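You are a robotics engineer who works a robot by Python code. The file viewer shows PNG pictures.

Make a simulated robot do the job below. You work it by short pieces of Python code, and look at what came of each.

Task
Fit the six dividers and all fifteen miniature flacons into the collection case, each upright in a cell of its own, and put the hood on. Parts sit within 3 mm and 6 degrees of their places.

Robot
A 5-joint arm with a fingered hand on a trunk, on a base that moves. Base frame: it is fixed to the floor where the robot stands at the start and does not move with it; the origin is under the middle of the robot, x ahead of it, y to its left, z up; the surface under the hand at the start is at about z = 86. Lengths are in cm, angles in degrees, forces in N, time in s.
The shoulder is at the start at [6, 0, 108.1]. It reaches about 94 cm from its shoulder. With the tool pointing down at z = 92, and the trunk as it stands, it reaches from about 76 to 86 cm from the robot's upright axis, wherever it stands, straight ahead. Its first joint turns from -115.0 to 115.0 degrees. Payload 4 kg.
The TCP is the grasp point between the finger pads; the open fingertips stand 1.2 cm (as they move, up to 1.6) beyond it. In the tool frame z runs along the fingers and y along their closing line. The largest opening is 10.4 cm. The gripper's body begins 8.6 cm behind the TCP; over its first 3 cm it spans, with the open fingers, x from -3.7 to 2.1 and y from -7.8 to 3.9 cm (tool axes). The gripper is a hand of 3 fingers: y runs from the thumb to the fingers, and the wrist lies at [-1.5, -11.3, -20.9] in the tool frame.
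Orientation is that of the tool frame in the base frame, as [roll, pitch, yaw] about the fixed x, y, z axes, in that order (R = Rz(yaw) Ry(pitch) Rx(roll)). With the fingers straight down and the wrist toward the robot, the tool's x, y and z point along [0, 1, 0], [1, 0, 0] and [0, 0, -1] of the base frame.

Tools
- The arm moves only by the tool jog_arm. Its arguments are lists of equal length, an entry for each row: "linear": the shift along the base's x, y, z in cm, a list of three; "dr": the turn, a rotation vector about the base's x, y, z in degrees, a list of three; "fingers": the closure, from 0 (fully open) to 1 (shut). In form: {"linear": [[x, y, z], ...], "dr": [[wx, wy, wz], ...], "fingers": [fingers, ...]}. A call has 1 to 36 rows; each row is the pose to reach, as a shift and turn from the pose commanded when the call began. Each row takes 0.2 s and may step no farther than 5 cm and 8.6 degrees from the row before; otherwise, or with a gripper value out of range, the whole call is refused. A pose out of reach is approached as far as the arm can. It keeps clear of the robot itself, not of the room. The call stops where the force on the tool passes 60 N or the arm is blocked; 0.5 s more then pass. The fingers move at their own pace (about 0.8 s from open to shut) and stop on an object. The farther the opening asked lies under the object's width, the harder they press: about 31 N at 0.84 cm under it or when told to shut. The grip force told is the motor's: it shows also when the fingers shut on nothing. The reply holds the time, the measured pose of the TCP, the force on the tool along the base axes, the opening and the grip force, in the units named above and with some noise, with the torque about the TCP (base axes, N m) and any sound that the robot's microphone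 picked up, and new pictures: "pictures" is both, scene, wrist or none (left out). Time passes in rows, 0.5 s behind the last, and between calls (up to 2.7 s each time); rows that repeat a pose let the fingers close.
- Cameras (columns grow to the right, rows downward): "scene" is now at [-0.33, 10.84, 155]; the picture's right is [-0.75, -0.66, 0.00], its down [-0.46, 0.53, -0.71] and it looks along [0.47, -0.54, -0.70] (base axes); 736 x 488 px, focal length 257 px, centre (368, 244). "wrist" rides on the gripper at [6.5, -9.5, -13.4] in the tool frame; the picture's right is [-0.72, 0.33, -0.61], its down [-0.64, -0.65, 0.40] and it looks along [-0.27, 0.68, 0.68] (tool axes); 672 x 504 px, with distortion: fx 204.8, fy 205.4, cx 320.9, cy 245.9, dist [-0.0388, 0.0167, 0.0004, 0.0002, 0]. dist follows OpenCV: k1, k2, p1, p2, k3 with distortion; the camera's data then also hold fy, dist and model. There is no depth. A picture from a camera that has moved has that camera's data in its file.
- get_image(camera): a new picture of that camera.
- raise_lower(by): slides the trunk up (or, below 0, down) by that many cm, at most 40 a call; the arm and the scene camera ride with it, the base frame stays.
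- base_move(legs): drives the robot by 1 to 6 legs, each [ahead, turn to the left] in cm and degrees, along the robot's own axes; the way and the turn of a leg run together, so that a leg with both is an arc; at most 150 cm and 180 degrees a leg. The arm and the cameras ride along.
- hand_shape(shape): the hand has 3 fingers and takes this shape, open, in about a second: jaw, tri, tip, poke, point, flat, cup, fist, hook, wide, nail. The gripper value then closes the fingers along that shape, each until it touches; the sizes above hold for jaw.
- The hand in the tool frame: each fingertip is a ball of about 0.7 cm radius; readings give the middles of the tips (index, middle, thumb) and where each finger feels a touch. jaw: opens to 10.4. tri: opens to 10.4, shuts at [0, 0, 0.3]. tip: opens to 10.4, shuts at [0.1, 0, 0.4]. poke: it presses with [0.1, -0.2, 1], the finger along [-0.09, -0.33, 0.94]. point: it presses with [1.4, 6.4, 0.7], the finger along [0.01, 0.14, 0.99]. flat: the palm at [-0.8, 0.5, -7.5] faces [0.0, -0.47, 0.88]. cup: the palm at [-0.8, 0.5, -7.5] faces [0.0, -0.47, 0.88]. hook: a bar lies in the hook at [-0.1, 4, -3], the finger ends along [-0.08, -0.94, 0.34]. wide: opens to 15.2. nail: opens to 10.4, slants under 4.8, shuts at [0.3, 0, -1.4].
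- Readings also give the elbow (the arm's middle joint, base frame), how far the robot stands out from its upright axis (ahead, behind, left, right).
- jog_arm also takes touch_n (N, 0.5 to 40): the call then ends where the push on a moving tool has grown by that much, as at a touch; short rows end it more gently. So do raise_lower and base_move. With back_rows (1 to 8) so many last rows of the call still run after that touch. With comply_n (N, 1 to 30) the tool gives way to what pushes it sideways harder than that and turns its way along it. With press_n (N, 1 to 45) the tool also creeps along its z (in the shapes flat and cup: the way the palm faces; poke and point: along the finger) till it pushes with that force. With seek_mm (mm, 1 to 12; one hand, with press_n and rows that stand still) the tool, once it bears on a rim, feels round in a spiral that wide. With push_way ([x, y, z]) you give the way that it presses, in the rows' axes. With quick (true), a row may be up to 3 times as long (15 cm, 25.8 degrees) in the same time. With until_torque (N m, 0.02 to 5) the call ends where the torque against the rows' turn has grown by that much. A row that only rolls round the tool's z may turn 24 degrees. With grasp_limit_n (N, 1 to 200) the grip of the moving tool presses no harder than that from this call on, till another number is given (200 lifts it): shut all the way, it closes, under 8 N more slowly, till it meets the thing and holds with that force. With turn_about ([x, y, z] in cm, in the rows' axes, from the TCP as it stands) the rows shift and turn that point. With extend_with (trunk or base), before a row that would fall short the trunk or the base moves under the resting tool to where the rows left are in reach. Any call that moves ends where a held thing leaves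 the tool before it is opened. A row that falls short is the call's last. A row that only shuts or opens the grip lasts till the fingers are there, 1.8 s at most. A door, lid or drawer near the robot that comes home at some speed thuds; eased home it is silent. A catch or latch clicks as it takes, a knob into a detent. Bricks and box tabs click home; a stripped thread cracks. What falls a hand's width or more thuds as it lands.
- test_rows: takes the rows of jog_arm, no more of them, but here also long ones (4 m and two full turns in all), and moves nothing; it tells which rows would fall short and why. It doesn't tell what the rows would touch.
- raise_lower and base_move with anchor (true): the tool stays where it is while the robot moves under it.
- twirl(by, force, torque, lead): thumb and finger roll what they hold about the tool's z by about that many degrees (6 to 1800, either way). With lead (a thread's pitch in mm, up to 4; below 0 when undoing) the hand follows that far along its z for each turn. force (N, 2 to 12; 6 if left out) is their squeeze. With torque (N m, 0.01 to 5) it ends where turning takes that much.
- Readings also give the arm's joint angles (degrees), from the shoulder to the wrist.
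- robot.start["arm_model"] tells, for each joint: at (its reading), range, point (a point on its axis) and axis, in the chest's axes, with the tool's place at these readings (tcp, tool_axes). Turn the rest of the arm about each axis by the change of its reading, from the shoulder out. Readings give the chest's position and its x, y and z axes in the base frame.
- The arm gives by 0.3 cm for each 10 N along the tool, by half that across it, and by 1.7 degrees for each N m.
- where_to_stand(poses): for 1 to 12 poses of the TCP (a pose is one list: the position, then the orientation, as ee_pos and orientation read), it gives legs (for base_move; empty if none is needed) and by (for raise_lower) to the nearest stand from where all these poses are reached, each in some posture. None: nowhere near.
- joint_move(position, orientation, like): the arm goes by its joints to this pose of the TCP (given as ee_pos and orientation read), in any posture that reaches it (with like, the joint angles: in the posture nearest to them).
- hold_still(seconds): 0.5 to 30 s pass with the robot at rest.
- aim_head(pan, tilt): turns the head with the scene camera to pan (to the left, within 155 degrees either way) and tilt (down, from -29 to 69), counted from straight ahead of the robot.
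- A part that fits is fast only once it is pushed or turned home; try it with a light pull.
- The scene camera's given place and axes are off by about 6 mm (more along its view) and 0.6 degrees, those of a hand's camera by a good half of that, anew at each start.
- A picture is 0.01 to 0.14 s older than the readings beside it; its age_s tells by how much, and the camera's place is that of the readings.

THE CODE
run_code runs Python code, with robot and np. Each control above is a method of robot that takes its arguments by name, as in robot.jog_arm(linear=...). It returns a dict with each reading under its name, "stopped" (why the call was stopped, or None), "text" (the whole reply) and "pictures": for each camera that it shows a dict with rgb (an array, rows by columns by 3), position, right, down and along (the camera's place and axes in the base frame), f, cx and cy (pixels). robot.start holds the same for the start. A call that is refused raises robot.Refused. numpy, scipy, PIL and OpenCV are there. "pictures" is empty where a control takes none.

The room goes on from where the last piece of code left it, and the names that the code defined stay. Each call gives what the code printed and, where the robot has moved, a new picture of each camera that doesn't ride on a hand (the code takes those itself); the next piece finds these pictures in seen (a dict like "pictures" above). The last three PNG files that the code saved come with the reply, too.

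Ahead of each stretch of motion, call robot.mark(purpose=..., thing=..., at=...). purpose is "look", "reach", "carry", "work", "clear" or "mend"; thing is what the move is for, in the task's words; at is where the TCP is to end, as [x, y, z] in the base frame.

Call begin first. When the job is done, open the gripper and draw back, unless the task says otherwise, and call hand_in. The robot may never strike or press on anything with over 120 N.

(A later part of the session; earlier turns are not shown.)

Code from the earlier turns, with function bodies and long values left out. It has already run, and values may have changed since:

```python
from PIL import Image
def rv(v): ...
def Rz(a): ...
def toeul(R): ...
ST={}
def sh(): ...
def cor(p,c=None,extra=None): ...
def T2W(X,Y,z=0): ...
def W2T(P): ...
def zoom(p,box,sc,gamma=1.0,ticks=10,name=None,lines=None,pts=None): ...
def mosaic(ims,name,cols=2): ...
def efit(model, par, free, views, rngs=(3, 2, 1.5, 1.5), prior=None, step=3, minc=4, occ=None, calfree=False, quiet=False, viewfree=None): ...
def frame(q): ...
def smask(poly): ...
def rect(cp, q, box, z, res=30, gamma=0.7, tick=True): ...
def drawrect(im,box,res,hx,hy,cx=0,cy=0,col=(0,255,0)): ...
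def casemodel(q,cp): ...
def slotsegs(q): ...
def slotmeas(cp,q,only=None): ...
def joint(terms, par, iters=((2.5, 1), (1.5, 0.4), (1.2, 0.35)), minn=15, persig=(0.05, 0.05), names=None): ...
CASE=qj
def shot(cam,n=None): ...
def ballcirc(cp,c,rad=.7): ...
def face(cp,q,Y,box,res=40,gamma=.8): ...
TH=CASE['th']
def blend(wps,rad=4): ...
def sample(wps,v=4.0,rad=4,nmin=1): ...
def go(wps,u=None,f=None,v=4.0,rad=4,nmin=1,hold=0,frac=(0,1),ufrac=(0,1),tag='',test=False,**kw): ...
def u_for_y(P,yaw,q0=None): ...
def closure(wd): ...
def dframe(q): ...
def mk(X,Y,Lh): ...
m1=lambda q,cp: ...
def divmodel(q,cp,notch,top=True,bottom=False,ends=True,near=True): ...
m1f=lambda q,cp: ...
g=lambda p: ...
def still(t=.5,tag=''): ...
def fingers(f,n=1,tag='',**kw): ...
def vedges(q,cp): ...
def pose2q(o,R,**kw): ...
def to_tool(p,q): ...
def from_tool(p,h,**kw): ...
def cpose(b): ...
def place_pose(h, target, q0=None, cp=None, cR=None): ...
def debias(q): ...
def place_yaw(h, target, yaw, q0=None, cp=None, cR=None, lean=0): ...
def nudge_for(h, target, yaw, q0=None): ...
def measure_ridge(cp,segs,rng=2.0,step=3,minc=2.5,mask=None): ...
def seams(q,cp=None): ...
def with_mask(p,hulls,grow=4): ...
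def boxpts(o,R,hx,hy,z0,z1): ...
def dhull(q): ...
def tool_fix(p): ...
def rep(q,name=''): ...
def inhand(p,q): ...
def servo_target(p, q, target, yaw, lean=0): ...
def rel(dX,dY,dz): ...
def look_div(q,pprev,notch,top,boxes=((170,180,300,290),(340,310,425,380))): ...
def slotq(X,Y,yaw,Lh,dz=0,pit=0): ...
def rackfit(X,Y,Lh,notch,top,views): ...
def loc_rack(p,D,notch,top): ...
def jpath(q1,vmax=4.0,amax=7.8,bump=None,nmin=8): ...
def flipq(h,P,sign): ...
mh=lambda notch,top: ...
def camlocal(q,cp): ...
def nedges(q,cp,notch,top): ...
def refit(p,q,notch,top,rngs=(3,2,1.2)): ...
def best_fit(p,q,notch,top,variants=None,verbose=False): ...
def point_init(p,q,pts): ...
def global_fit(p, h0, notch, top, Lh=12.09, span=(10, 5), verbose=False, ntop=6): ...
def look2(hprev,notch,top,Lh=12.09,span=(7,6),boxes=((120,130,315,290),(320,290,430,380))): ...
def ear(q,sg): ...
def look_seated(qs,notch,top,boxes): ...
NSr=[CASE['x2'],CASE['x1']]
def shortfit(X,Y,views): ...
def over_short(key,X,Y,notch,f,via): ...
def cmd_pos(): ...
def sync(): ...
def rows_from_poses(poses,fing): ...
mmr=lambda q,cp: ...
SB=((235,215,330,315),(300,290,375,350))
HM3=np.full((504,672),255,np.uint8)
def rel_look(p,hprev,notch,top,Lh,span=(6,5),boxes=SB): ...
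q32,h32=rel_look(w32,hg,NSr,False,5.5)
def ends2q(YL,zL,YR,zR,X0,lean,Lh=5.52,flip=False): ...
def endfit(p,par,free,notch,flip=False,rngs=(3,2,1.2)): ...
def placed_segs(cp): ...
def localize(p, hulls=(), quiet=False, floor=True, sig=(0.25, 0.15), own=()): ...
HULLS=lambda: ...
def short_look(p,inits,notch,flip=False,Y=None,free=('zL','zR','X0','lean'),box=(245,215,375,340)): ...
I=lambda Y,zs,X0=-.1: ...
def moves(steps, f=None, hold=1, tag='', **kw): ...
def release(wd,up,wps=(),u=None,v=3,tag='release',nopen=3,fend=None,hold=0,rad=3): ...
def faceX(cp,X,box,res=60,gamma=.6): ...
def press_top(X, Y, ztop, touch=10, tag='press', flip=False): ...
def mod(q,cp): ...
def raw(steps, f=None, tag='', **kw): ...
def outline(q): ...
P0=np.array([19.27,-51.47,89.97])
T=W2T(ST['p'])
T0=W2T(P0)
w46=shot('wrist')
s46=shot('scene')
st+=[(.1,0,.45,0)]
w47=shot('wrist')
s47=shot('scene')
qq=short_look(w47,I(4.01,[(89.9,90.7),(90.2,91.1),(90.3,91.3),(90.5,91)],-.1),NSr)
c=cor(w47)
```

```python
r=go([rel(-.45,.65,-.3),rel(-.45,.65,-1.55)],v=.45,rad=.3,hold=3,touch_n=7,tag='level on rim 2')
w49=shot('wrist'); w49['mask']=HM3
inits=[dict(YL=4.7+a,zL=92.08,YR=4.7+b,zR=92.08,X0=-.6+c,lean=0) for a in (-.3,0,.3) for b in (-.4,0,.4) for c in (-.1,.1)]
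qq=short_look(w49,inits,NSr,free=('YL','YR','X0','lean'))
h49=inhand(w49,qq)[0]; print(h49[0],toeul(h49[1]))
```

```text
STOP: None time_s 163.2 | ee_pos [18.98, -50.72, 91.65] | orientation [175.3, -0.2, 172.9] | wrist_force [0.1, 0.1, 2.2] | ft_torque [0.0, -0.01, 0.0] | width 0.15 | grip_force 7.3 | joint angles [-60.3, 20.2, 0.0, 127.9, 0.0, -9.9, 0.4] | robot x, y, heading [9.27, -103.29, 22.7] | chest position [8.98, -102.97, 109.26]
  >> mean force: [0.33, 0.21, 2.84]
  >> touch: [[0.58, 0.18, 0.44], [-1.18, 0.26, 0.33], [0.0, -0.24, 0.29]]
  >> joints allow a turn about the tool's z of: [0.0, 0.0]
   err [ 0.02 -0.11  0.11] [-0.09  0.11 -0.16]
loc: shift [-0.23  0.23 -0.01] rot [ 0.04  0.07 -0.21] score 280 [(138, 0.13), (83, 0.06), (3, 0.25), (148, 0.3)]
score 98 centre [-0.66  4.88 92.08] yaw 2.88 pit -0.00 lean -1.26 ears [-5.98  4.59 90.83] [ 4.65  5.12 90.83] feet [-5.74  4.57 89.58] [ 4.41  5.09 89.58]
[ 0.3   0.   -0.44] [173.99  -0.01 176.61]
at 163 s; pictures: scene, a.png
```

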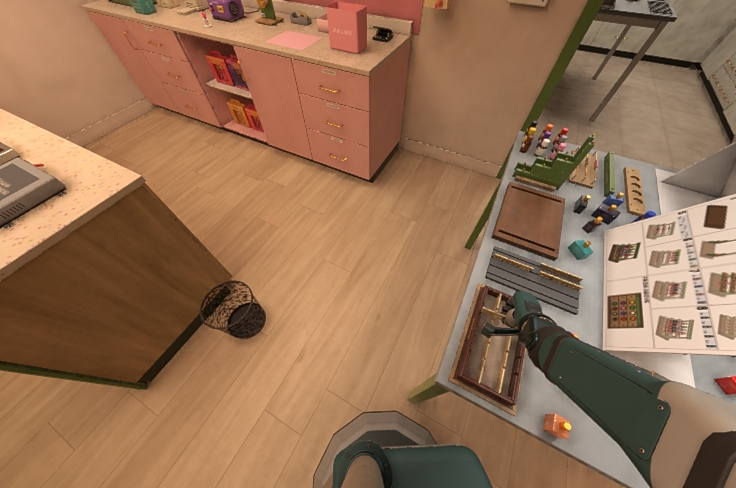

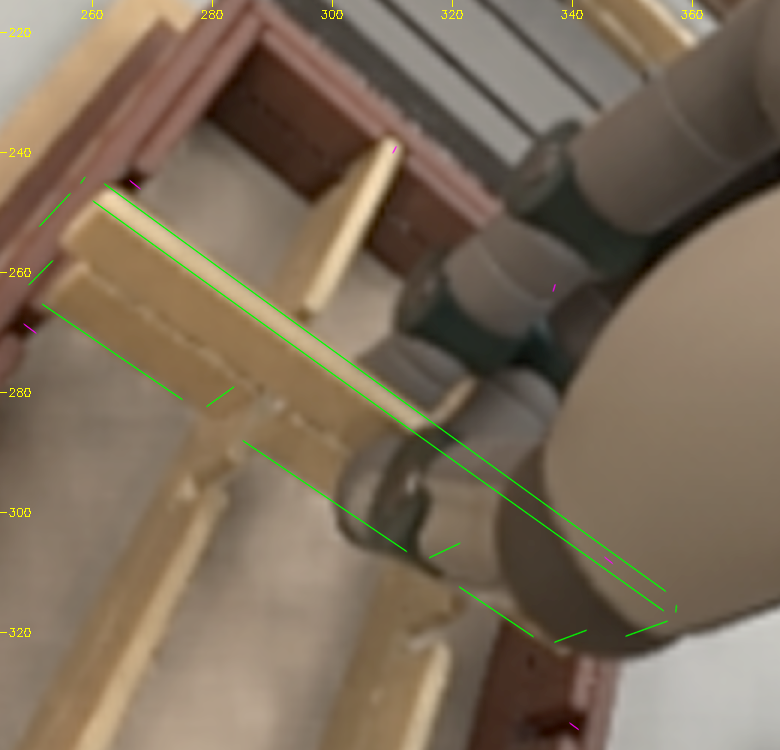

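```python
import io,contextlib
def short_look(p,inits,notch,flip=False,free=('zL','zR','X0','lean'),box=(245,215,375,340),loc=True):
    q0=ends2q(**inits[0],flip=flip)
    if loc: localize(p,[dhull(q0)])
    res=[]; c=cor(p)
    for par0 in inits:
      for dx in (0,-.25,.25):
        par=dict(par0,X0=par0['X0']+dx)
        with contextlib.redirect_stdout(io.StringIO()): o,q_=endfit(p,par,list(free),notch,flip,rngs=(2,1.5,1.2))
        m=efit.last['ms'][0]; e=efit.last['res'][0]; S=mh(notch,False)(dict(q_,_ref=ends2q(**par,flip=flip)),c); R=dframe(q_)[1]
        al=np.array([abs((s[1]-s[0])@R[:,0])>.3 for s in S])[m['i']]
        res.append((np.sum(np.exp(-.5*(e/.35)**2)*np.where(al,.4,1.5)*np.minimum(1,m['c']/30)),q_))
    res.sort(key=lambda t:-t[0]); best=res[0]
    rep(best[1],'score %.0f'%best[0])
    zoom(c,box,6,.7,20,'a.png',lines=mh(notch,False)(best[1],c)+[s+((255,0,255),) for s in slotsegs(CASE)]); return best[1]
qq=short_look(w49,[dict(YL=4.6,zL=92.08,YR=5.1,zR=92.08,X0=-.4,lean=0),dict(YL=4.7,zL=92.08,YR=4.9,zR=92.08,X0=-.3,lean=0)],NSr,free=('YL','YR','X0','lean'),loc=False)
h49=inhand(w49,qq)[0]; print(h49[0],toeul(h49[1]))
```

```text
score 41 centre [-0.24  4.89 92.08] yaw 2.61 pit -0.00 lean -1.14 ears [-5.55  4.62 90.83] [ 5.08  5.11 90.83] feet [-5.31  4.61 89.58] [ 4.84  5.07 89.58]
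[-0.13  0.01 -0.44] [174.11   0.01 176.88]
at 163 s; pictures: a.png
```

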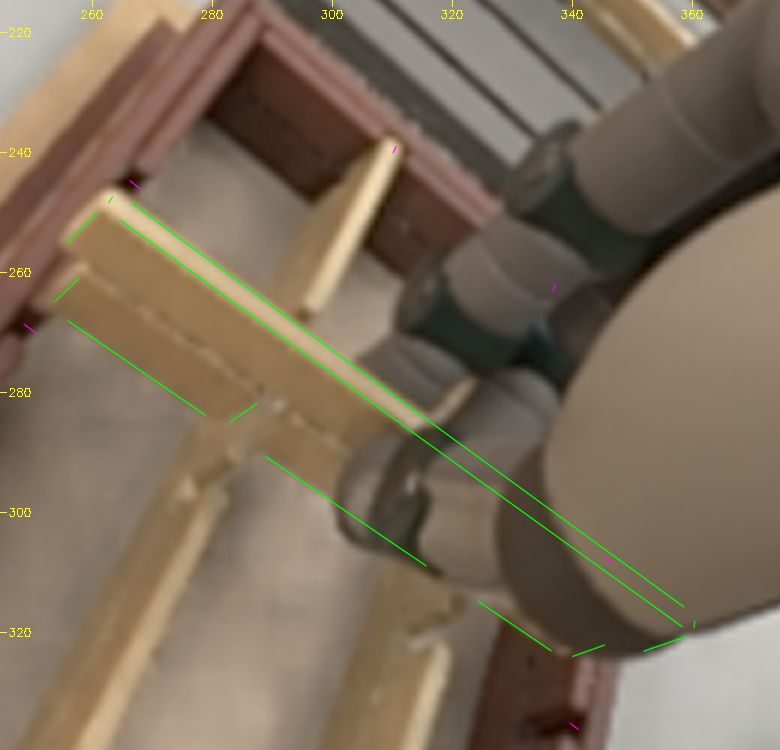

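```python
robot.mark(purpose='carry',thing='first short divider',at=rel(.27,-.87,-2.5).tolist())
st=[(0,0,.3,0),(.05,-.2,.5,.8),(.2,-.6,.5,1.6),(.28,-.86,.45,2),(.28,-.86,.2,2),(.28,-.86,-.1,2),(.28,-.86,-.4,2),(.28,-.86,-.65,2),(.28,-.86,-.85,2)]
r=moves(st,hold=2,touch_n=5,tag='c feet in')
def pinch_fit(p,h0,notch,Lh=5.52,box=(245,215,375,340),loc=True,dy=-.05):
    # in-hand fit with the plate passing through the pinch
    tp,tR=p['tp'],p['tR']; q0=pose2q(tp+tR@h0[0],tR@h0[1],Lh=Lh,H=2.5,ear=.44)
    if loc: localize(p,[dhull(q0)])
    tp,tR=tool_fix(p); cp=cor(p); tc=np.array(ST['r']['touch'],float); pin=(tc[2]+(tc[0]*.65+tc[1]*.35))/2; pin[0]=0; pin[1]=0.5*pin[1]+dy
    pw=tp+tR@pin; R0=tR@h0[1]; o0=tp+tR@h0[0]; l0=R0.T@(o0-pw)
    def mk_(q):
        R=R0@rv([0,0,q['a']])@rv([0,q['b'],0])@rv([q['c'],0,0]); return pose2q(pw+R@[q['la'],q['lb'],q['lc']],R,Lh=Lh,H=2.5,ear=.44)
    res=[]
    for a in (0,-2,2):
      for b in (0,-2,2):
        for dx,dz in ((0,0),(.2,0),(-.2,0),(0,.3)):
            par=dict(a=a,b=b,c=0,la=l0[0]+dx,lb=0,lc=l0[2]+dz); ref=mk_(par)
            mod=lambda q,cp:mh(notch,False)(dict(mk_(q),_ref=ref),cp)
            o=efit(mod,par,list(par),[p],rngs=(2,1.3),step=1.5,prior=dict(a=4,b=4,c=5,lb=.04),quiet=True)
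            m=efit.last['ms'][0]; e=efit.last['res'][0]; S=mod(o,cp); q_=mk_(o); R=dframe(q_)[1]
            al=np.array([abs((s[1]-s[0])@R[:,0])>.3 for s in S])[m['i']]
            res.append((np.sum(np.exp(-.5*(e/.35)**2)*np.where(al,.4,1.5)*np.minimum(1,m['c']/30)),q_))
    res.sort(key=lambda t:-t[0])
    for s_,q_ in res[:7:3]: rep(q_,'score %.0f'%s_)
    q=res[0][1]; h=inhand(p,q)[0]; print('in hand',h[0],toeul(h[1]))
    zoom(cp,box,6,.7,20,'a.png',lines=mh(notch,False)(q,cp)+[s+((255,0,255),) for s in slotsegs(CASE)]); return q,h
w50=shot('wrist'); w50['mask']=HM3
q50,h50=pinch_fit(w50,(h49[0]+[.06,0,0],h49[1]),NSr)
```

```text
STOP: None time_s 165.6 | ee_pos [19.19, -51.52, 90.8] | orientation [175.3, -2.0, 170.4] | wrist_force [-0.6, -0.9, 0.4] | ft_torque [0.01, -0.01, 0.01] | width 0.16 | grip_force 8.3 | joint angles [-59.8, 20.6, 0.0, 129.8, 0.0, -12.0, 3.0] | robot x, y, heading [9.27, -103.29, 22.7] | chest position [8.98, -102.95, 109.26]
  >> mean force: [0.2, 0.05, -0.17]
  >> touch: [[0.61, 0.13, 0.45], [-1.15, 0.19, 0.39], [0.07, -0.33, 0.27]]
  >> joints allow a turn about the tool's z of: [0.0, 0.0]
   err [ 0.02  0.09 -0.  ]
loc: shift [-0.18  0.11 -0.05] rot [-0.03 -0.04 -0.22] score 286 [(148, 0.18), (89, 0.1), (5, 0.03), (165, 0.62)]
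score 50 centre [-0.12  3.96 91.15] yaw -1.77 pit -1.03 lean -1.55 ears [-5.42  4.09 89.81] [ 5.21  3.76 90.  ] feet [-5.16  4.05 88.56] [ 5.    3.73 88.75]
score 49 centre [-0.12  3.95 91.16] yaw -1.50 pit -0.64 lean -1.45 ears [-5.43  4.06 89.85] [ 5.21  3.78 89.97] feet [-5.18  4.02 88.6 ] [ 4.98  3.76 88.71]
score 42 centre [-0.13  3.95 91.18] yaw 0.04 pit 0.81 lean -1.08 ears [-5.47  3.92 90.01] [ 5.17  3.93 89.86] feet [-5.25  3.9  88.76] [ 4.91  3.91 88.61]
in hand [ 0.14 -0.02 -0.4 ] [173.73   2.88 178.51]
at 166 s; pictures: scene, a.png
```

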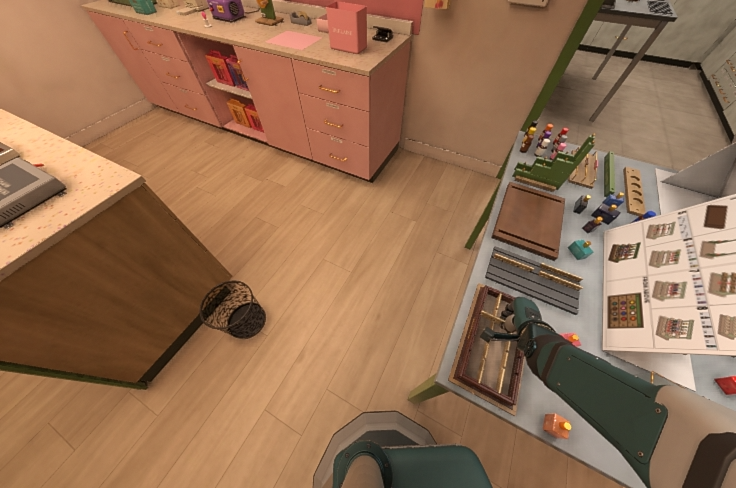

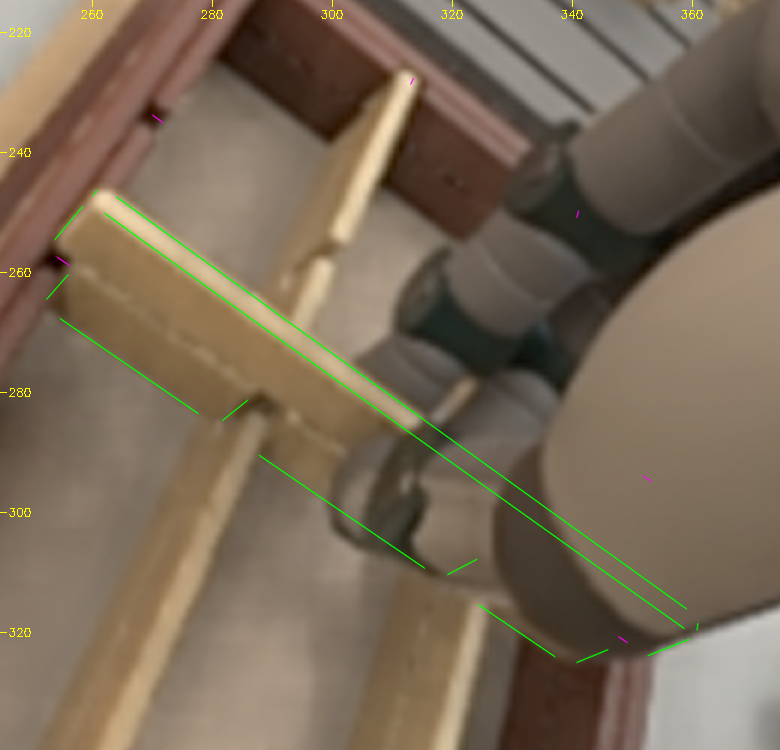

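```python
tp,tR=tool_fix(w50); qh=pose2q(tp+tR@h49[0],tR@h49[1],Lh=5.52,H=2.5,ear=.44); rep(qh)
c=cor(w50); c2=cor(w49); tp2,tR2=tool_fix(w49); qh2=pose2q(tp2+tR2@h49[0],tR2@h49[1],Lh=5.52,H=2.5,ear=.44)
mosaic([zoom(c2,(245,235,305,295),11.5,.7,10,lines=mh(NSr,False)(qh2,c2)),zoom(c,(245,235,305,295),11.5,.7,10,lines=mh(NSr,False)(qh,c)+[s+((255,0,255),) for s in slotsegs(CASE)])],'a.png')
```

```text
centre [ 0.15  3.97 91.19] yaw 0.10 pit 1.70 lean -1.12 ears [-5.21  3.94 90.1 ] [ 5.43  3.96 89.78] feet [-5.    3.91 88.84] [ 5.15  3.93 88.54]
at 166 s; pictures: a.png
```

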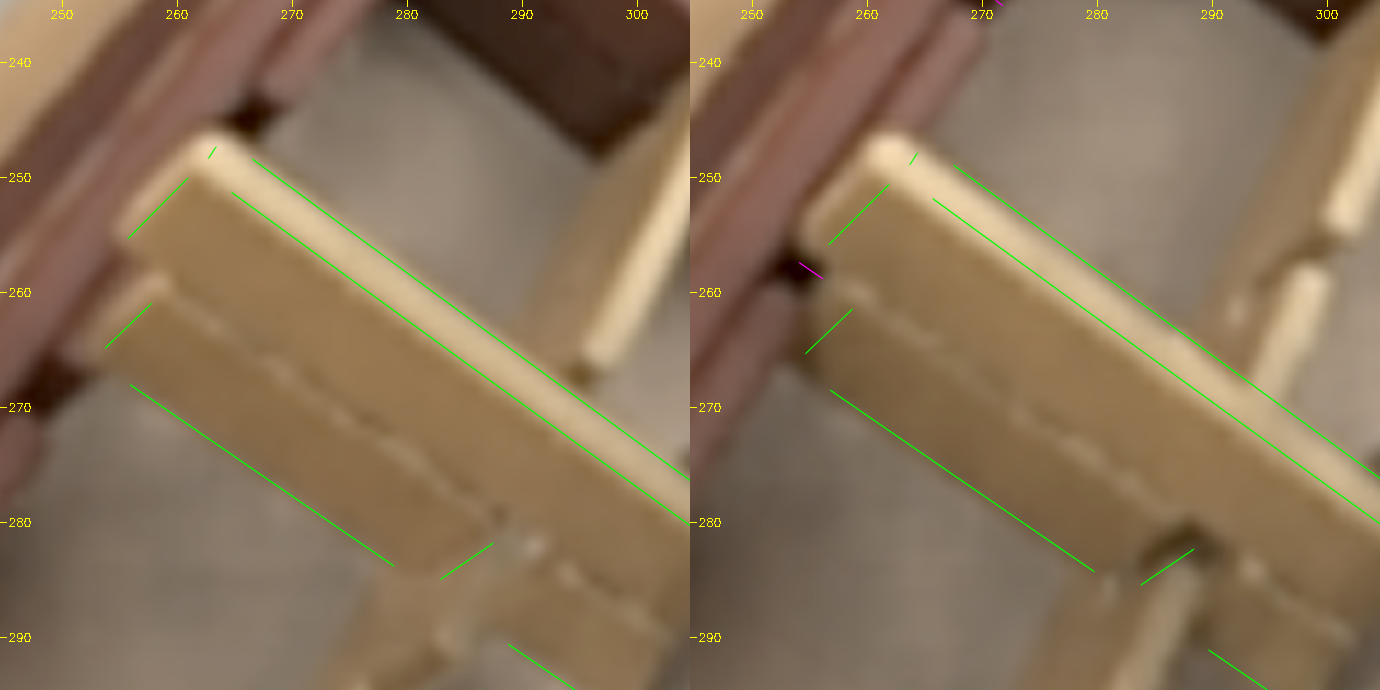

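```python
robot.mark(purpose='work',thing='first short divider',at=rel(.2,.05,-1.6).tolist())
st=[(.1,.04,0,0),(.14,.05,-.1,0),(.14,.05,-.22,0),(.16,.05,-.34,0),(.2,.05,-.46,0),(.22,.05,-.6,0),(.22,.05,-.8,0)]
r=moves(st,hold=3,touch_n=3.5,tag='c ears in')
w51=shot('wrist'); w51['mask']=HM3
qq=short_look(w51,I(4.01,[(90.6,90.3),(90.4,90.4),(90.8,90.3),(90.4,90.8),(90.8,90.8)],0),NSr)
```

```text
STOP: stopped in row 8: the force on the tool changed by as much as was asked; the commanded pose now lies on the row's line, as far along as the tool got time_s 167.7 | ee_pos [19.41, -51.4, 90.28] | orientation [175.4, -2.1, 170.0] | wrist_force [-0.9, 0.3, -0.1] | ft_torque [-0.02, -0.01, 0.0] | width 0.16 | grip_force 8.3 | joint angles [-59.5, 21.4, 0.0, 129.6, 0.0, -12.7, 3.2] | robot x, y, heading [9.27, -103.29, 22.7] | chest position [8.98, -102.95, 109.26]
  >> touch: [[0.69, 0.04, 0.39], [-1.1, 0.24, 0.22], [0.11, -0.27, 0.38]]
  >> joints allow a turn about the tool's z of: [0.0, 0.0]
  >> stopped in row 8: the force on the tool changed by as much as was asked; the commanded pose now lies on the row's line, as far along as the tool got
   err [-0.02  0.1   0.28]
loc: shift [-0.25  0.11 -0.08] rot [-0.01 -0.17 -0.07] score 295 [(149, 0.16), (85, 0.07), (4, 0.09), (163, 0.38)]
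score 41 centre [-0.03  4.01 90.78] yaw -0.00 pit 0.77 lean -1.61 ears [-5.36  3.97 89.6 ] [ 5.28  3.97 89.46] feet [-5.14  3.94 88.35] [ 5.02  3.94 88.21]
at 168 s; pictures: scene, a.png
```

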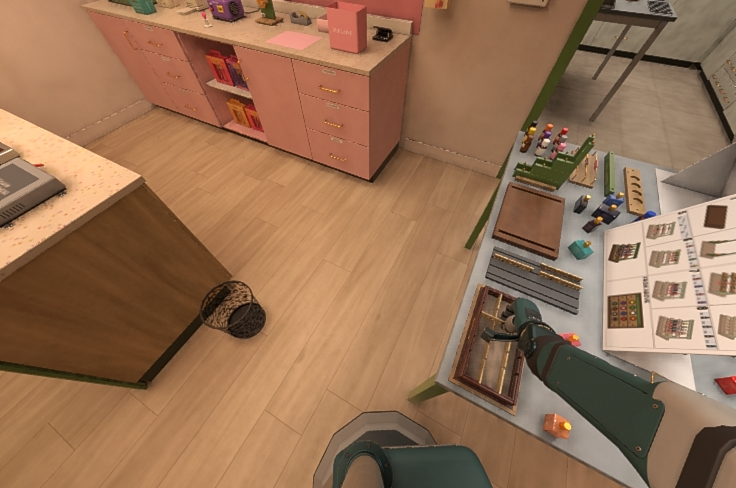

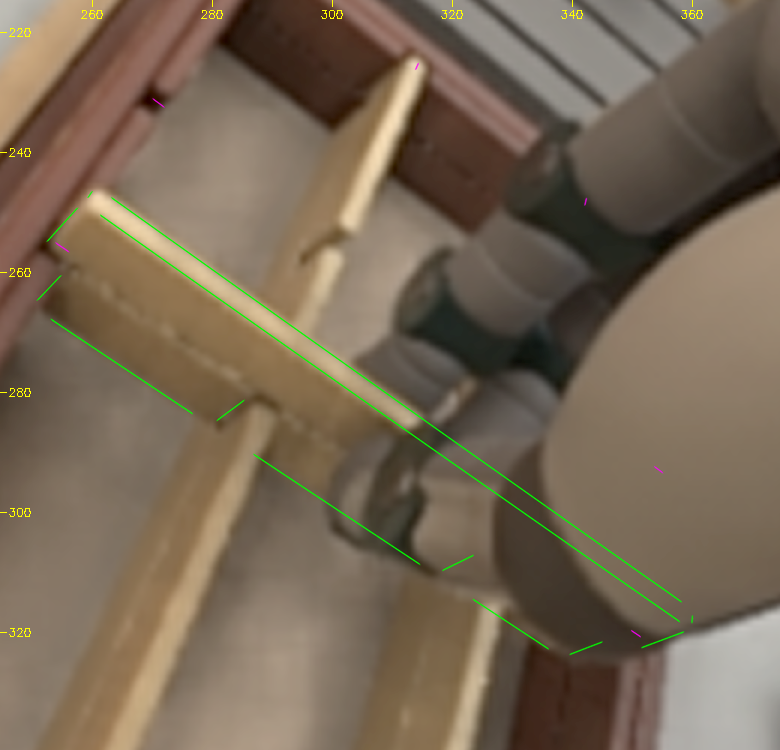

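```python
import inspect
w52=shot('wrist'); s52=shot('scene')
Image.fromarray(w52['rgb']).save('w.png')
q52=short_look(w52,I(4.01,[(90.8,90.75),(90.9,90.6),(90.6,90.9)],-0.03),NSr)
print(ST['p'],W2T(ST['p']),ST['q'])
zoom(s52,(250,120,500,330),4,.8,20,'s.png');
```

```text
loc: shift [-0.24  0.11 -0.07] rot [-0.03 -0.15 -0.07] score 285 [(142, 0.17), (82, 0.07), (4, 0.09), (159, 0.37)]
score 37 centre [-0.03  4.01 90.78] yaw 0.00 pit 0.71 lean -1.51 ears [-5.36  3.98 89.6 ] [ 5.27  3.98 89.46] feet [-5.14  3.94 88.34] [ 5.02  3.94 88.22]
[ 19.41 -51.4   90.28] [ 0.34  4.08 90.28] [-59.5  21.4 129.6 -12.7   3.2]
at 168 s; pictures: w.png, a.png, s.png
```

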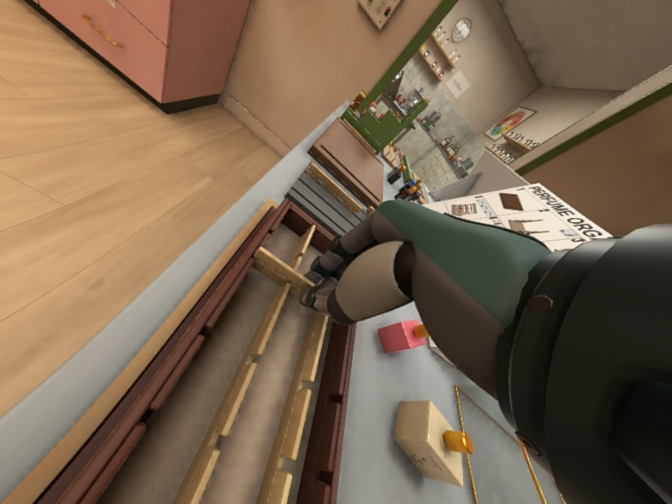

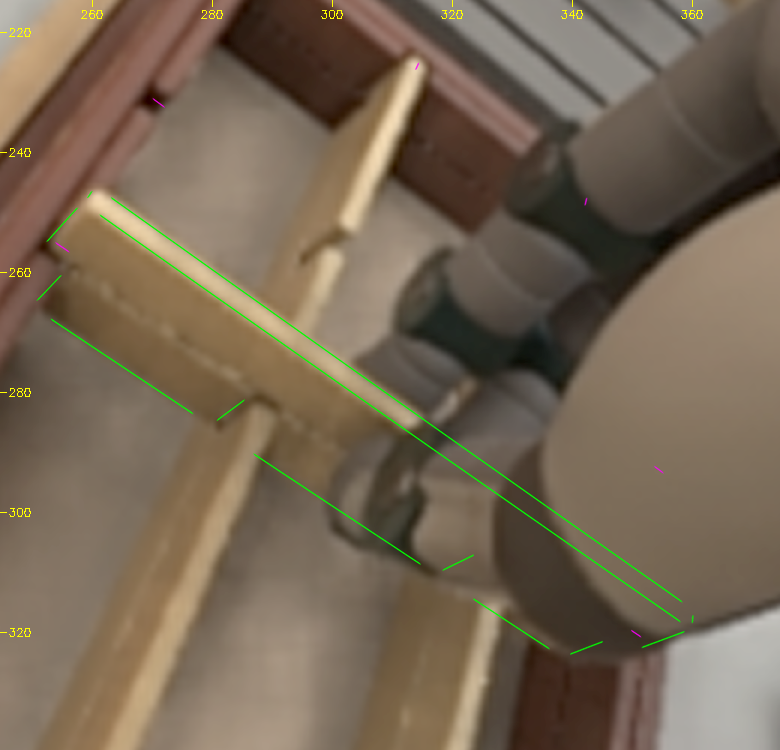

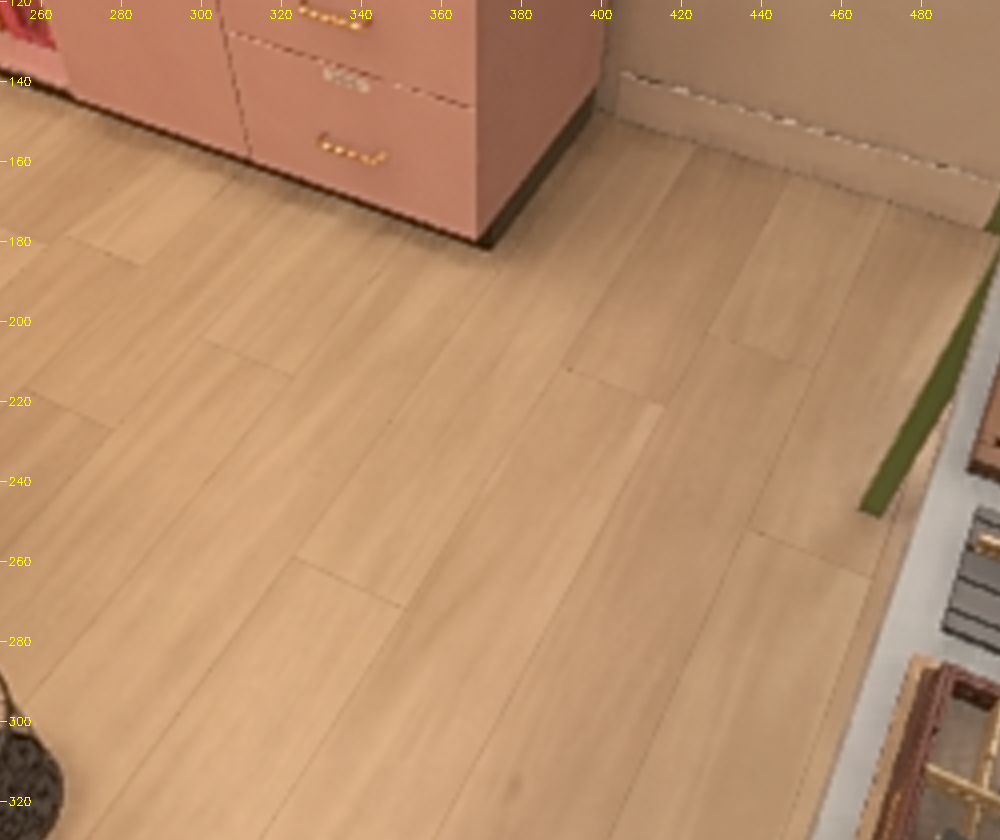

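```python
ws=[shot('wrist') for i in range(5)]
wa=dict(w52); wa['rgb']=np.mean([w['rgb'] for w in ws],0).astype(np.uint8)
zoom(wa,(235,225,310,300),12,.6,10,'a.png')
ss=[shot('scene') for i in range(5)]
sa=dict(s52); sa['rgb']=np.mean([w['rgb'] for w in ss],0).astype(np.uint8)
zoom(sa,(460,275,560,360),10,.7,10,'s.png');
```

```text
at 168 s; pictures: a.png, s.png
```

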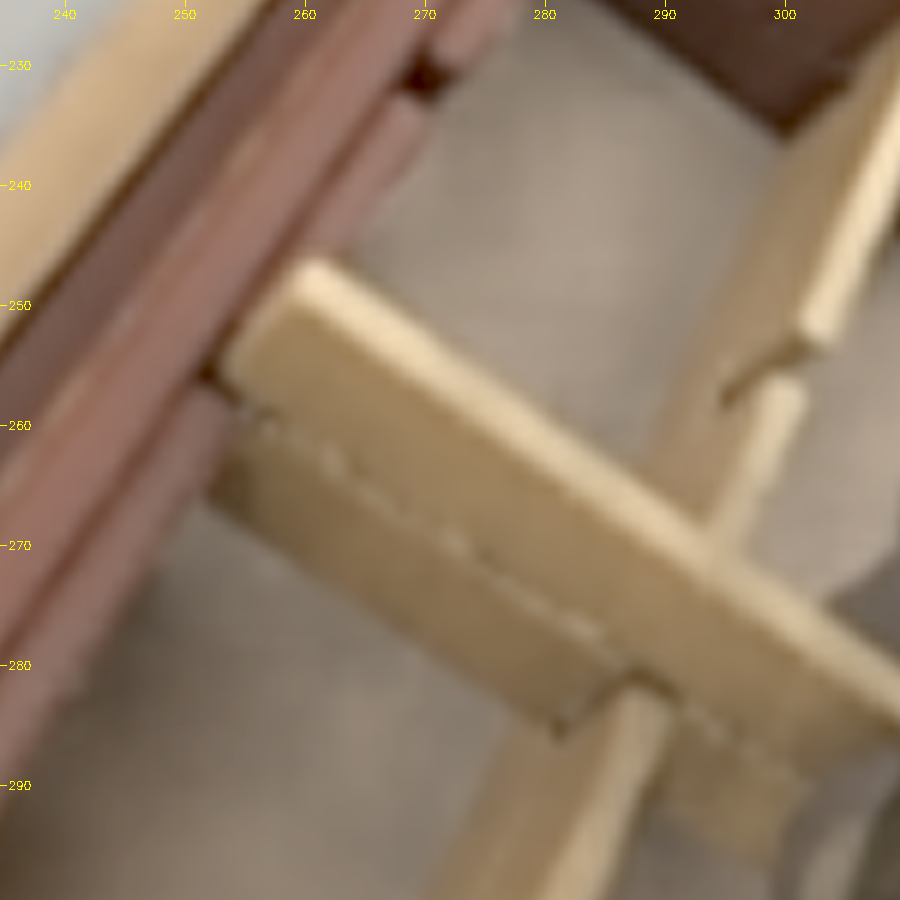

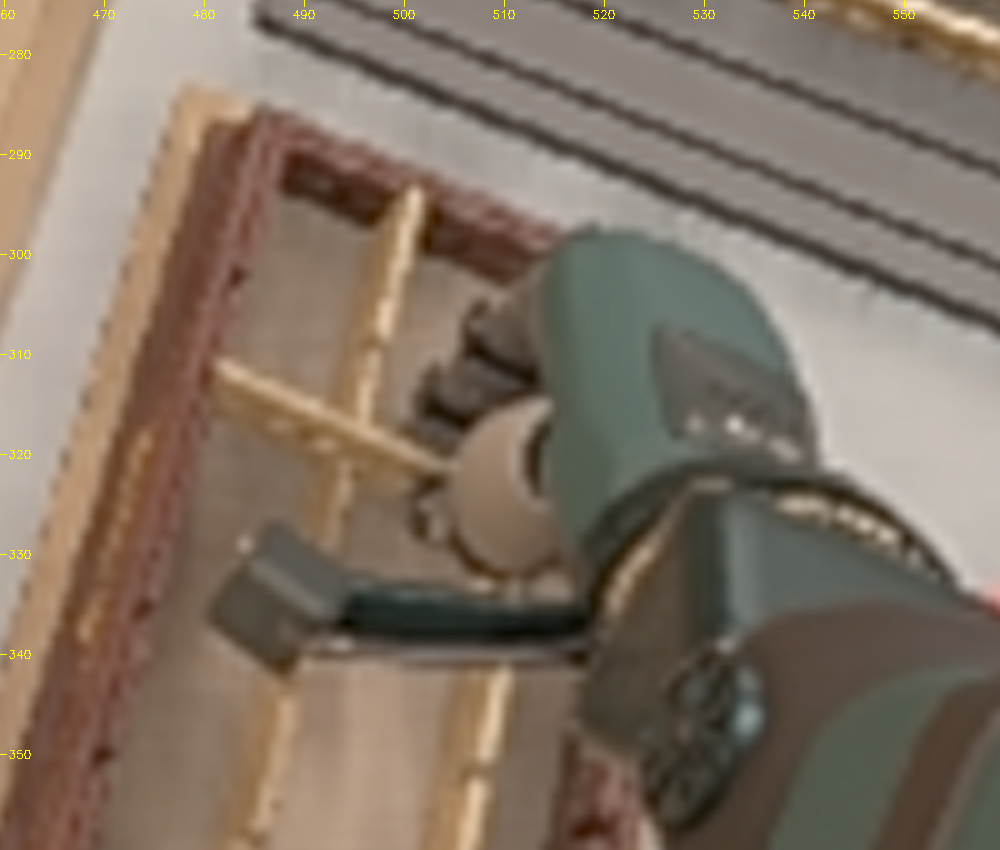

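```python
wa['extra']=w52['extra']; c=cor(wa)
im=rect(c,CASE,(-6.5,-1,2.5,8),89.56,res=160,gamma=.6)
Image.fromarray(im).save('a.png'); print(CASE, W2T(c['position']))
```

```text
{'x': np.float64(18.587343817738738), 'y': np.float64(-55.406506000883525), 'th': np.float64(-6.810113544849174), 'ix': np.float64(5.163037326491296), 'iy': np.float64(11.726213418039608), 'tw': np.float64(0.9931255688384021), 'zt': np.float64(89.5817646163839), 'zf': np.float64(87.04327192959047), 'y1': np.float64(7.2006546834196925), 'y2': np.float64(4.008898413815832), 'y3': np.float64(-2.349588207624283), 'y4': np.float64(-6.323096108519208), 'x1': np.float64(2.5755430602279277), 'x2': np.float64(-1.784651015844204), 'tl': 0.47} [ -6.57  -6.14 103.55]
at 168 s; pictures: a.png
```

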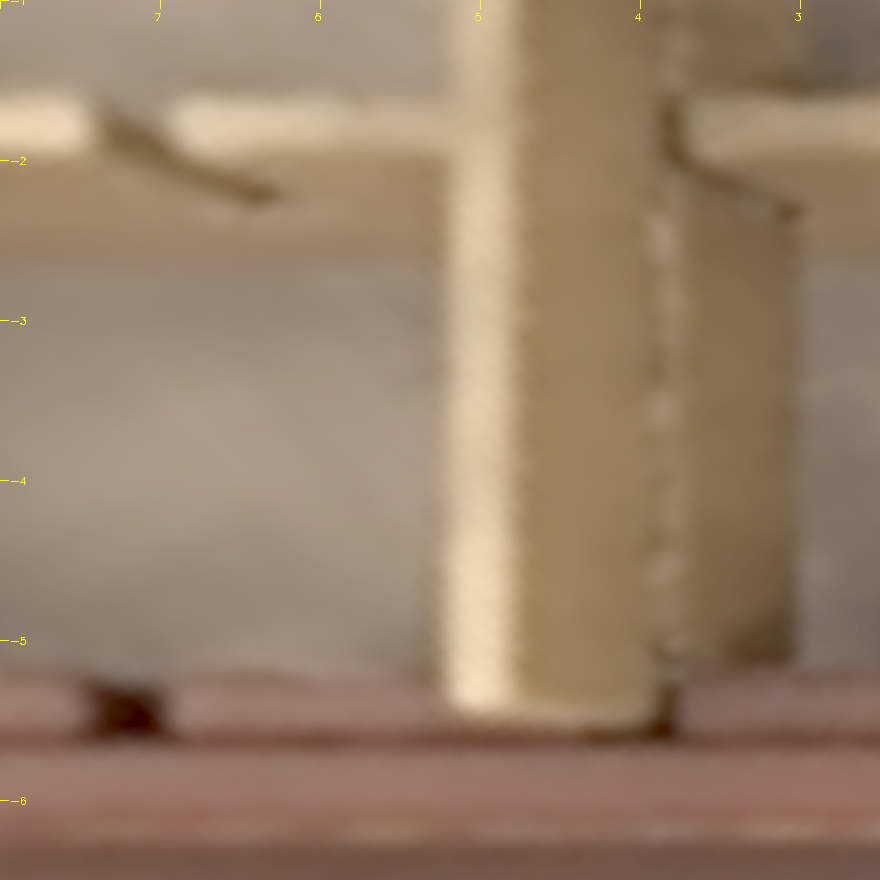

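```python
robot.mark(purpose='work',thing='short divider, into its slots',at=[19.45,-51.47,89.1])
st=[(0.04,-0.04,0.03),(0.07,-0.07,0.0)]+[(0.07,-0.07,-z) for z in (0.08,0.16,0.26,0.38,0.52,0.68,0.85,1.0,1.12,1.22)]
r=raw(st,tag='c down',touch_n=3.5)
w53=shot('wrist')
q53=short_look(w53,I(4.01,[(90.8,90.7),(90.8,90.4),(90.2,90.2),(89.6,89.6),(89.8,89.8)],0.0),NSr)
```

```text
STOP: stopped in row 7: the force on the tool changed by as much as was asked; the commanded pose now lies on the row's line, as far along as the tool got time_s 169.5 | ee_pos [19.37, -51.61, 90.12] | orientation [175.4, -2.1, 170.0] | wrist_force [-3.4, 2.0, 1.3] | ft_torque [0.0, 0.0, 0.01] | width 0.22 | grip_force 8.0 | joint angles [-59.4, 21.6, 0.0, 129.8, 0.0, -13.1, 3.1] | robot x, y, heading [9.27, -103.29, 22.7] | chest position [8.95, -102.94, 109.26]
  >> touch: [[0.58, 0.06, 0.32], [-1.06, 0.21, 0.32], [0.07, -0.23, 0.32]]
  >> joints allow a turn about the tool's z of: [0.0, 0.0]
  >> stopped in row 7: the force on the tool changed by as much as was asked; the commanded pose now lies on the row's line, as far along as the tool got
loc: shift [-0.25  0.08  0.05] rot [-0.04 -0.18  0.  ] score 288 [(141, 0.15), (81, 0.09), (4, 0.04), (160, 0.36)]
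score 39 centre [-0.06  4.01 90.59] yaw -0.00 pit -1.52 lean -1.26 ears [-5.34  3.98 89.19] [ 5.3   3.98 89.48] feet [-5.07  3.96 87.95] [ 5.09  3.96 88.22]
at 170 s; pictures: scene, a.png
```

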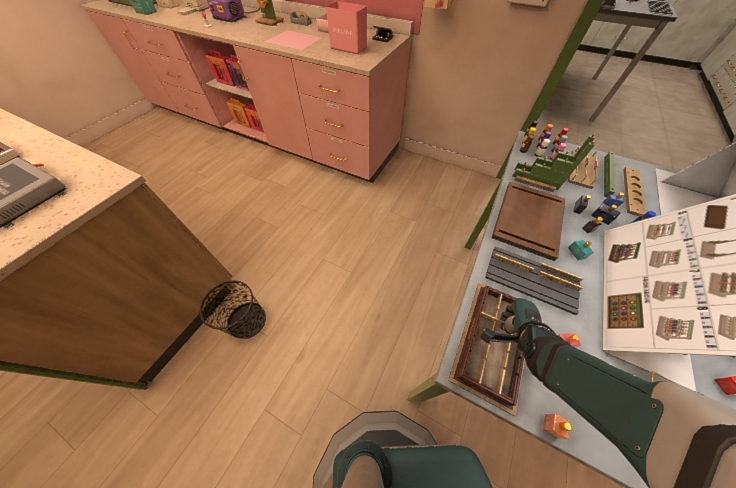

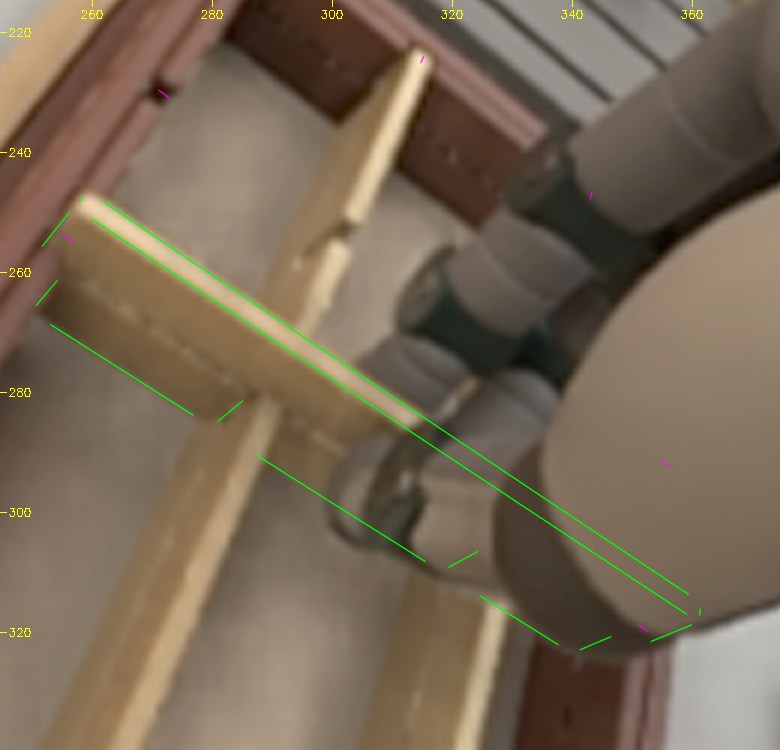

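```python
r=raw([(-0.05,0.03,0)]*4,tag='c ease'); print(Rz(-TH)@np.array(r['mean force']))
w54=shot('wrist')
q54=short_look(w54,I(4.01,[(90.45,90.75),(90.4,90.4),(90.2,90.2)],0.0),NSr)
```

```text
STOP: None time_s 170.4 | ee_pos [19.33, -51.59, 90.13] | orientation [175.4, -2.1, 170.0] | wrist_force [-1.3, -0.4, 0.5] | ft_torque [-0.04, -0.01, 0.01] | width 0.01 | grip_force 8.2 | joint angles [-59.5, 21.7, 0.0, 129.7, 0.0, -13.0, 3.2] | robot x, y, heading [9.27, -103.29, 22.7] | chest position [8.96, -102.95, 109.26]
  >> mean force: [-1.94, 0.89, 0.89]
  >> touch: [[0.6, 0.11, 0.29], [-1.07, 0.25, 0.31], [0.02, -0.29, 0.36]]
  >> joints allow a turn about the tool's z of: [0.0, 0.0]
[-2.03  0.65  0.89]
loc: shift [-0.25  0.07  0.05] rot [-0.03 -0.18  0.01] score 284 [(143, 0.16), (82, 0.08), (4, 0.03), (160, 0.4)]
score 42 centre [-0.08  4.01 90.55] yaw 0.00 pit -1.49 lean -0.81 ears [-5.37  3.99 89.16] [ 5.27  3.99 89.44] feet [-5.09  3.97 87.92] [ 5.06  3.97 88.19]
at 170 s; pictures: scene, a.png
```

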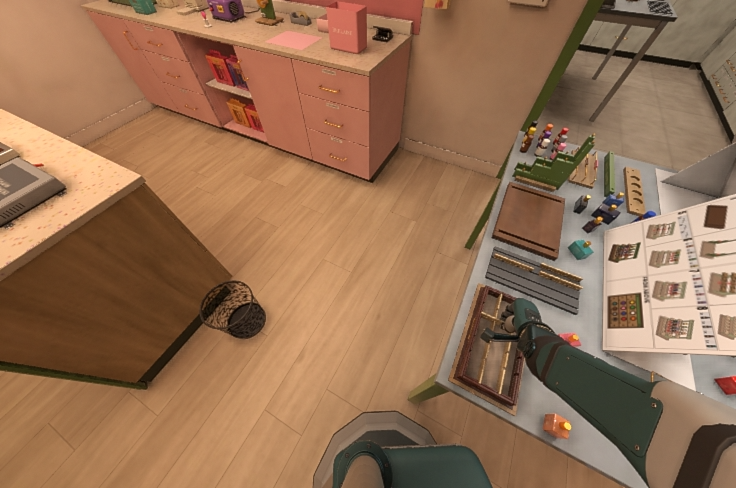

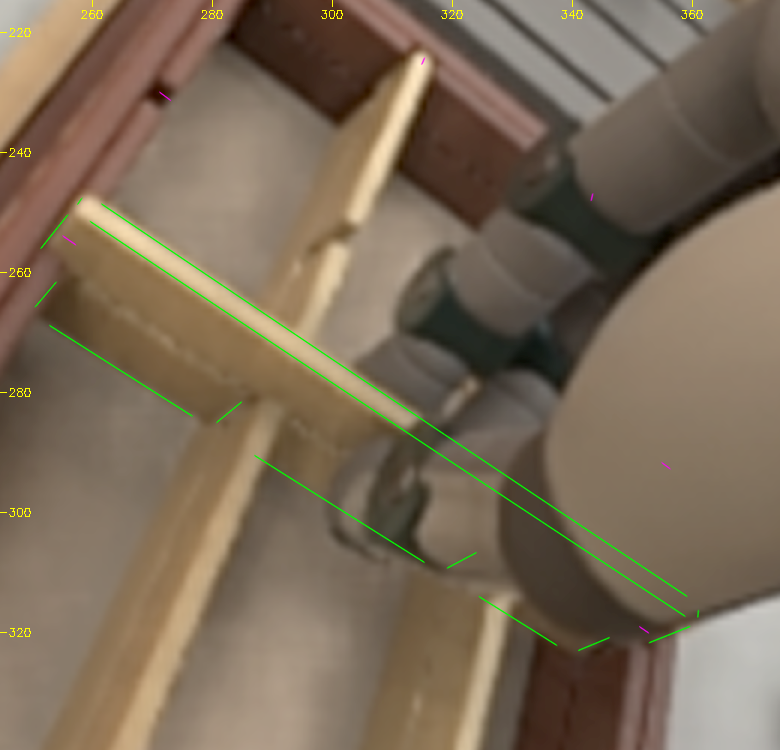

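```python
r=raw([(-0.06,0.015,0),(-0.06,0.015,0),(-0.06,0.015,-0.06),(-0.06,0.015,-0.14),(-0.06,0.015,-0.14),(-0.06,0.015,-0.14),(-0.06,0.015,-0.14)],tag='c ease2'); print(Rz(-TH)@np.array(r['mean force']))
w55=shot('wrist')
q55=short_look(w55,I(4.01,[(90.2,90.75),(90.4,90.4),(90.3,90.55)],-0.05),NSr)
```

```text
STOP: None time_s 171.9 | ee_pos [19.38, -51.54, 90.15] | orientation [175.5, -2.1, 170.1] | wrist_force [-1.7, 0.2, 0.0] | ft_torque [-0.03, -0.02, 0.02] | width 0.01 | grip_force 8.1 | joint angles [-59.5, 21.8, 0.0, 129.6, 0.0, -13.1, 3.2] | robot x, y, heading [9.27, -103.29, 22.7] | chest position [8.96, -102.95, 109.26]
  >> mean force: [-1.98, 0.64, 0.58]
  >> touch: [[0.61, 0.1, 0.31], [-1.1, 0.17, 0.32], [0.08, -0.32, 0.39]]
  >> joints allow a turn about the tool's z of: [0.0, 0.0]
[-2.04  0.4   0.58]
loc: shift [-0.18  0.23 -0.14] rot [ 0.04 -0.11 -0.11] score 283 [(143, 0.16), (82, 0.08), (4, 0.08), (157, 0.38)]
score 39 centre [-0.09  4.01 90.49] yaw 0.00 pit -2.33 lean -0.34 ears [-5.36  4.   89.03] [ 5.27  4.   89.46] feet [-5.07  4.   87.79] [ 5.08  4.   88.2 ]
at 172 s; pictures: scene, a.png
```

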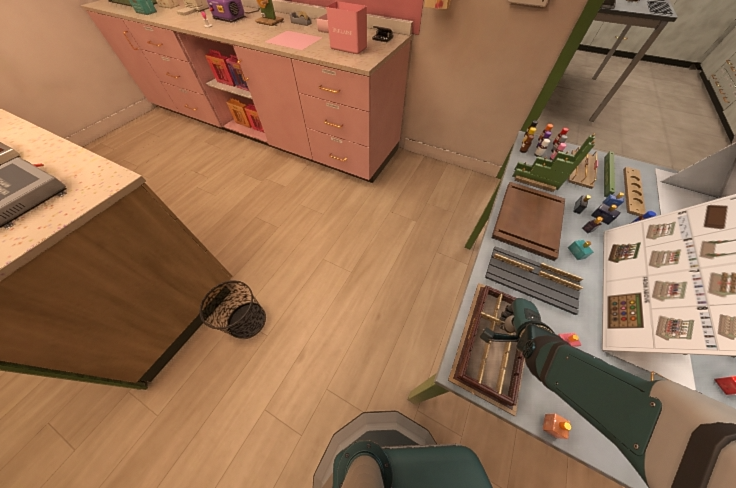

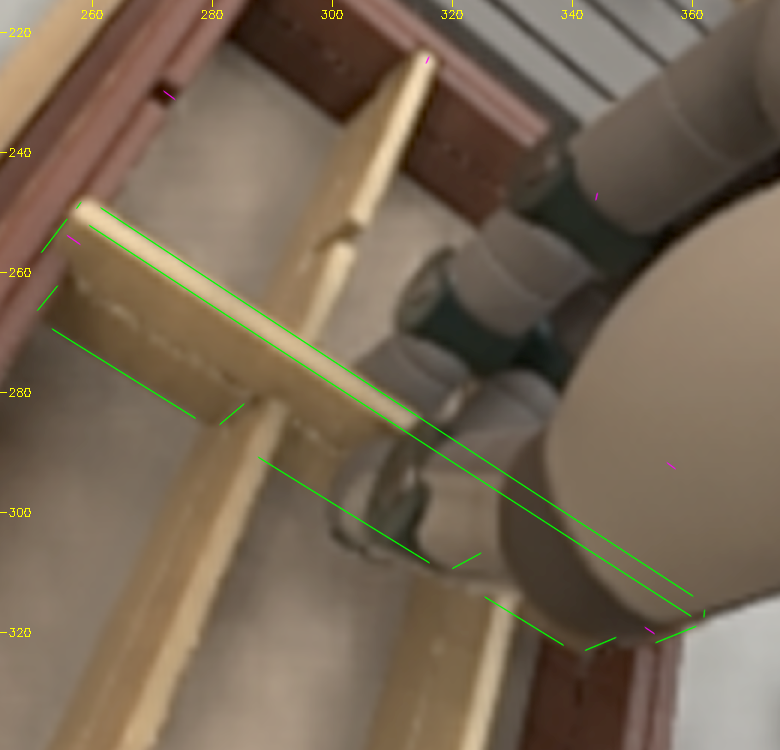

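```python
r=raw([(-0.05,0.0,0.02),(-0.10,0.0,0.03)]+[(-0.10,0.0,0.03)]*3,tag='c ease3'); print(Rz(-TH)@np.array(r['mean force']))
w56=shot('wrist')
q56=short_look(w56,I(4.01,[(90.2,90.75),(90.4,90.4),(90.3,90.55)],-0.1),NSr)
```

```text
STOP: None time_s 173.0 | ee_pos [19.31, -51.59, 90.06] | orientation [175.4, -2.2, 170.1] | wrist_force [0.8, 0.7, 0.5] | ft_torque [0.0, -0.01, 0.04] | width 0.01 | grip_force 8.0 | joint angles [-59.7, 21.8, 0.0, 129.7, 0.0, -13.1, 3.3] | robot x, y, heading [9.27, -103.29, 22.7] | chest position [8.99, -102.95, 109.26]
  >> mean force: [0.48, 0.42, 0.18]
  >> touch: [[0.61, 0.18, 0.37], [-1.07, 0.21, 0.32], [-0.03, -0.28, 0.3]]
  >> joints allow a turn about the tool's z of: [0.0, 0.0]
[0.43 0.47 0.18]
loc: shift [-0.17  0.26 -0.12] rot [-0.01 -0.02 -0.11] score 271 [(143, 0.21), (83, 0.1), (4, 0.12), (157, 0.39)]
score 38 centre [-0.12  4.01 90.39] yaw 0.00 pit -1.47 lean 3.15 ears [-5.41  4.08 89.01] [ 5.23  4.08 89.28] feet [-5.14  4.15 87.77] [ 5.02  4.15 88.03]
at 173 s; pictures: scene, a.png
```

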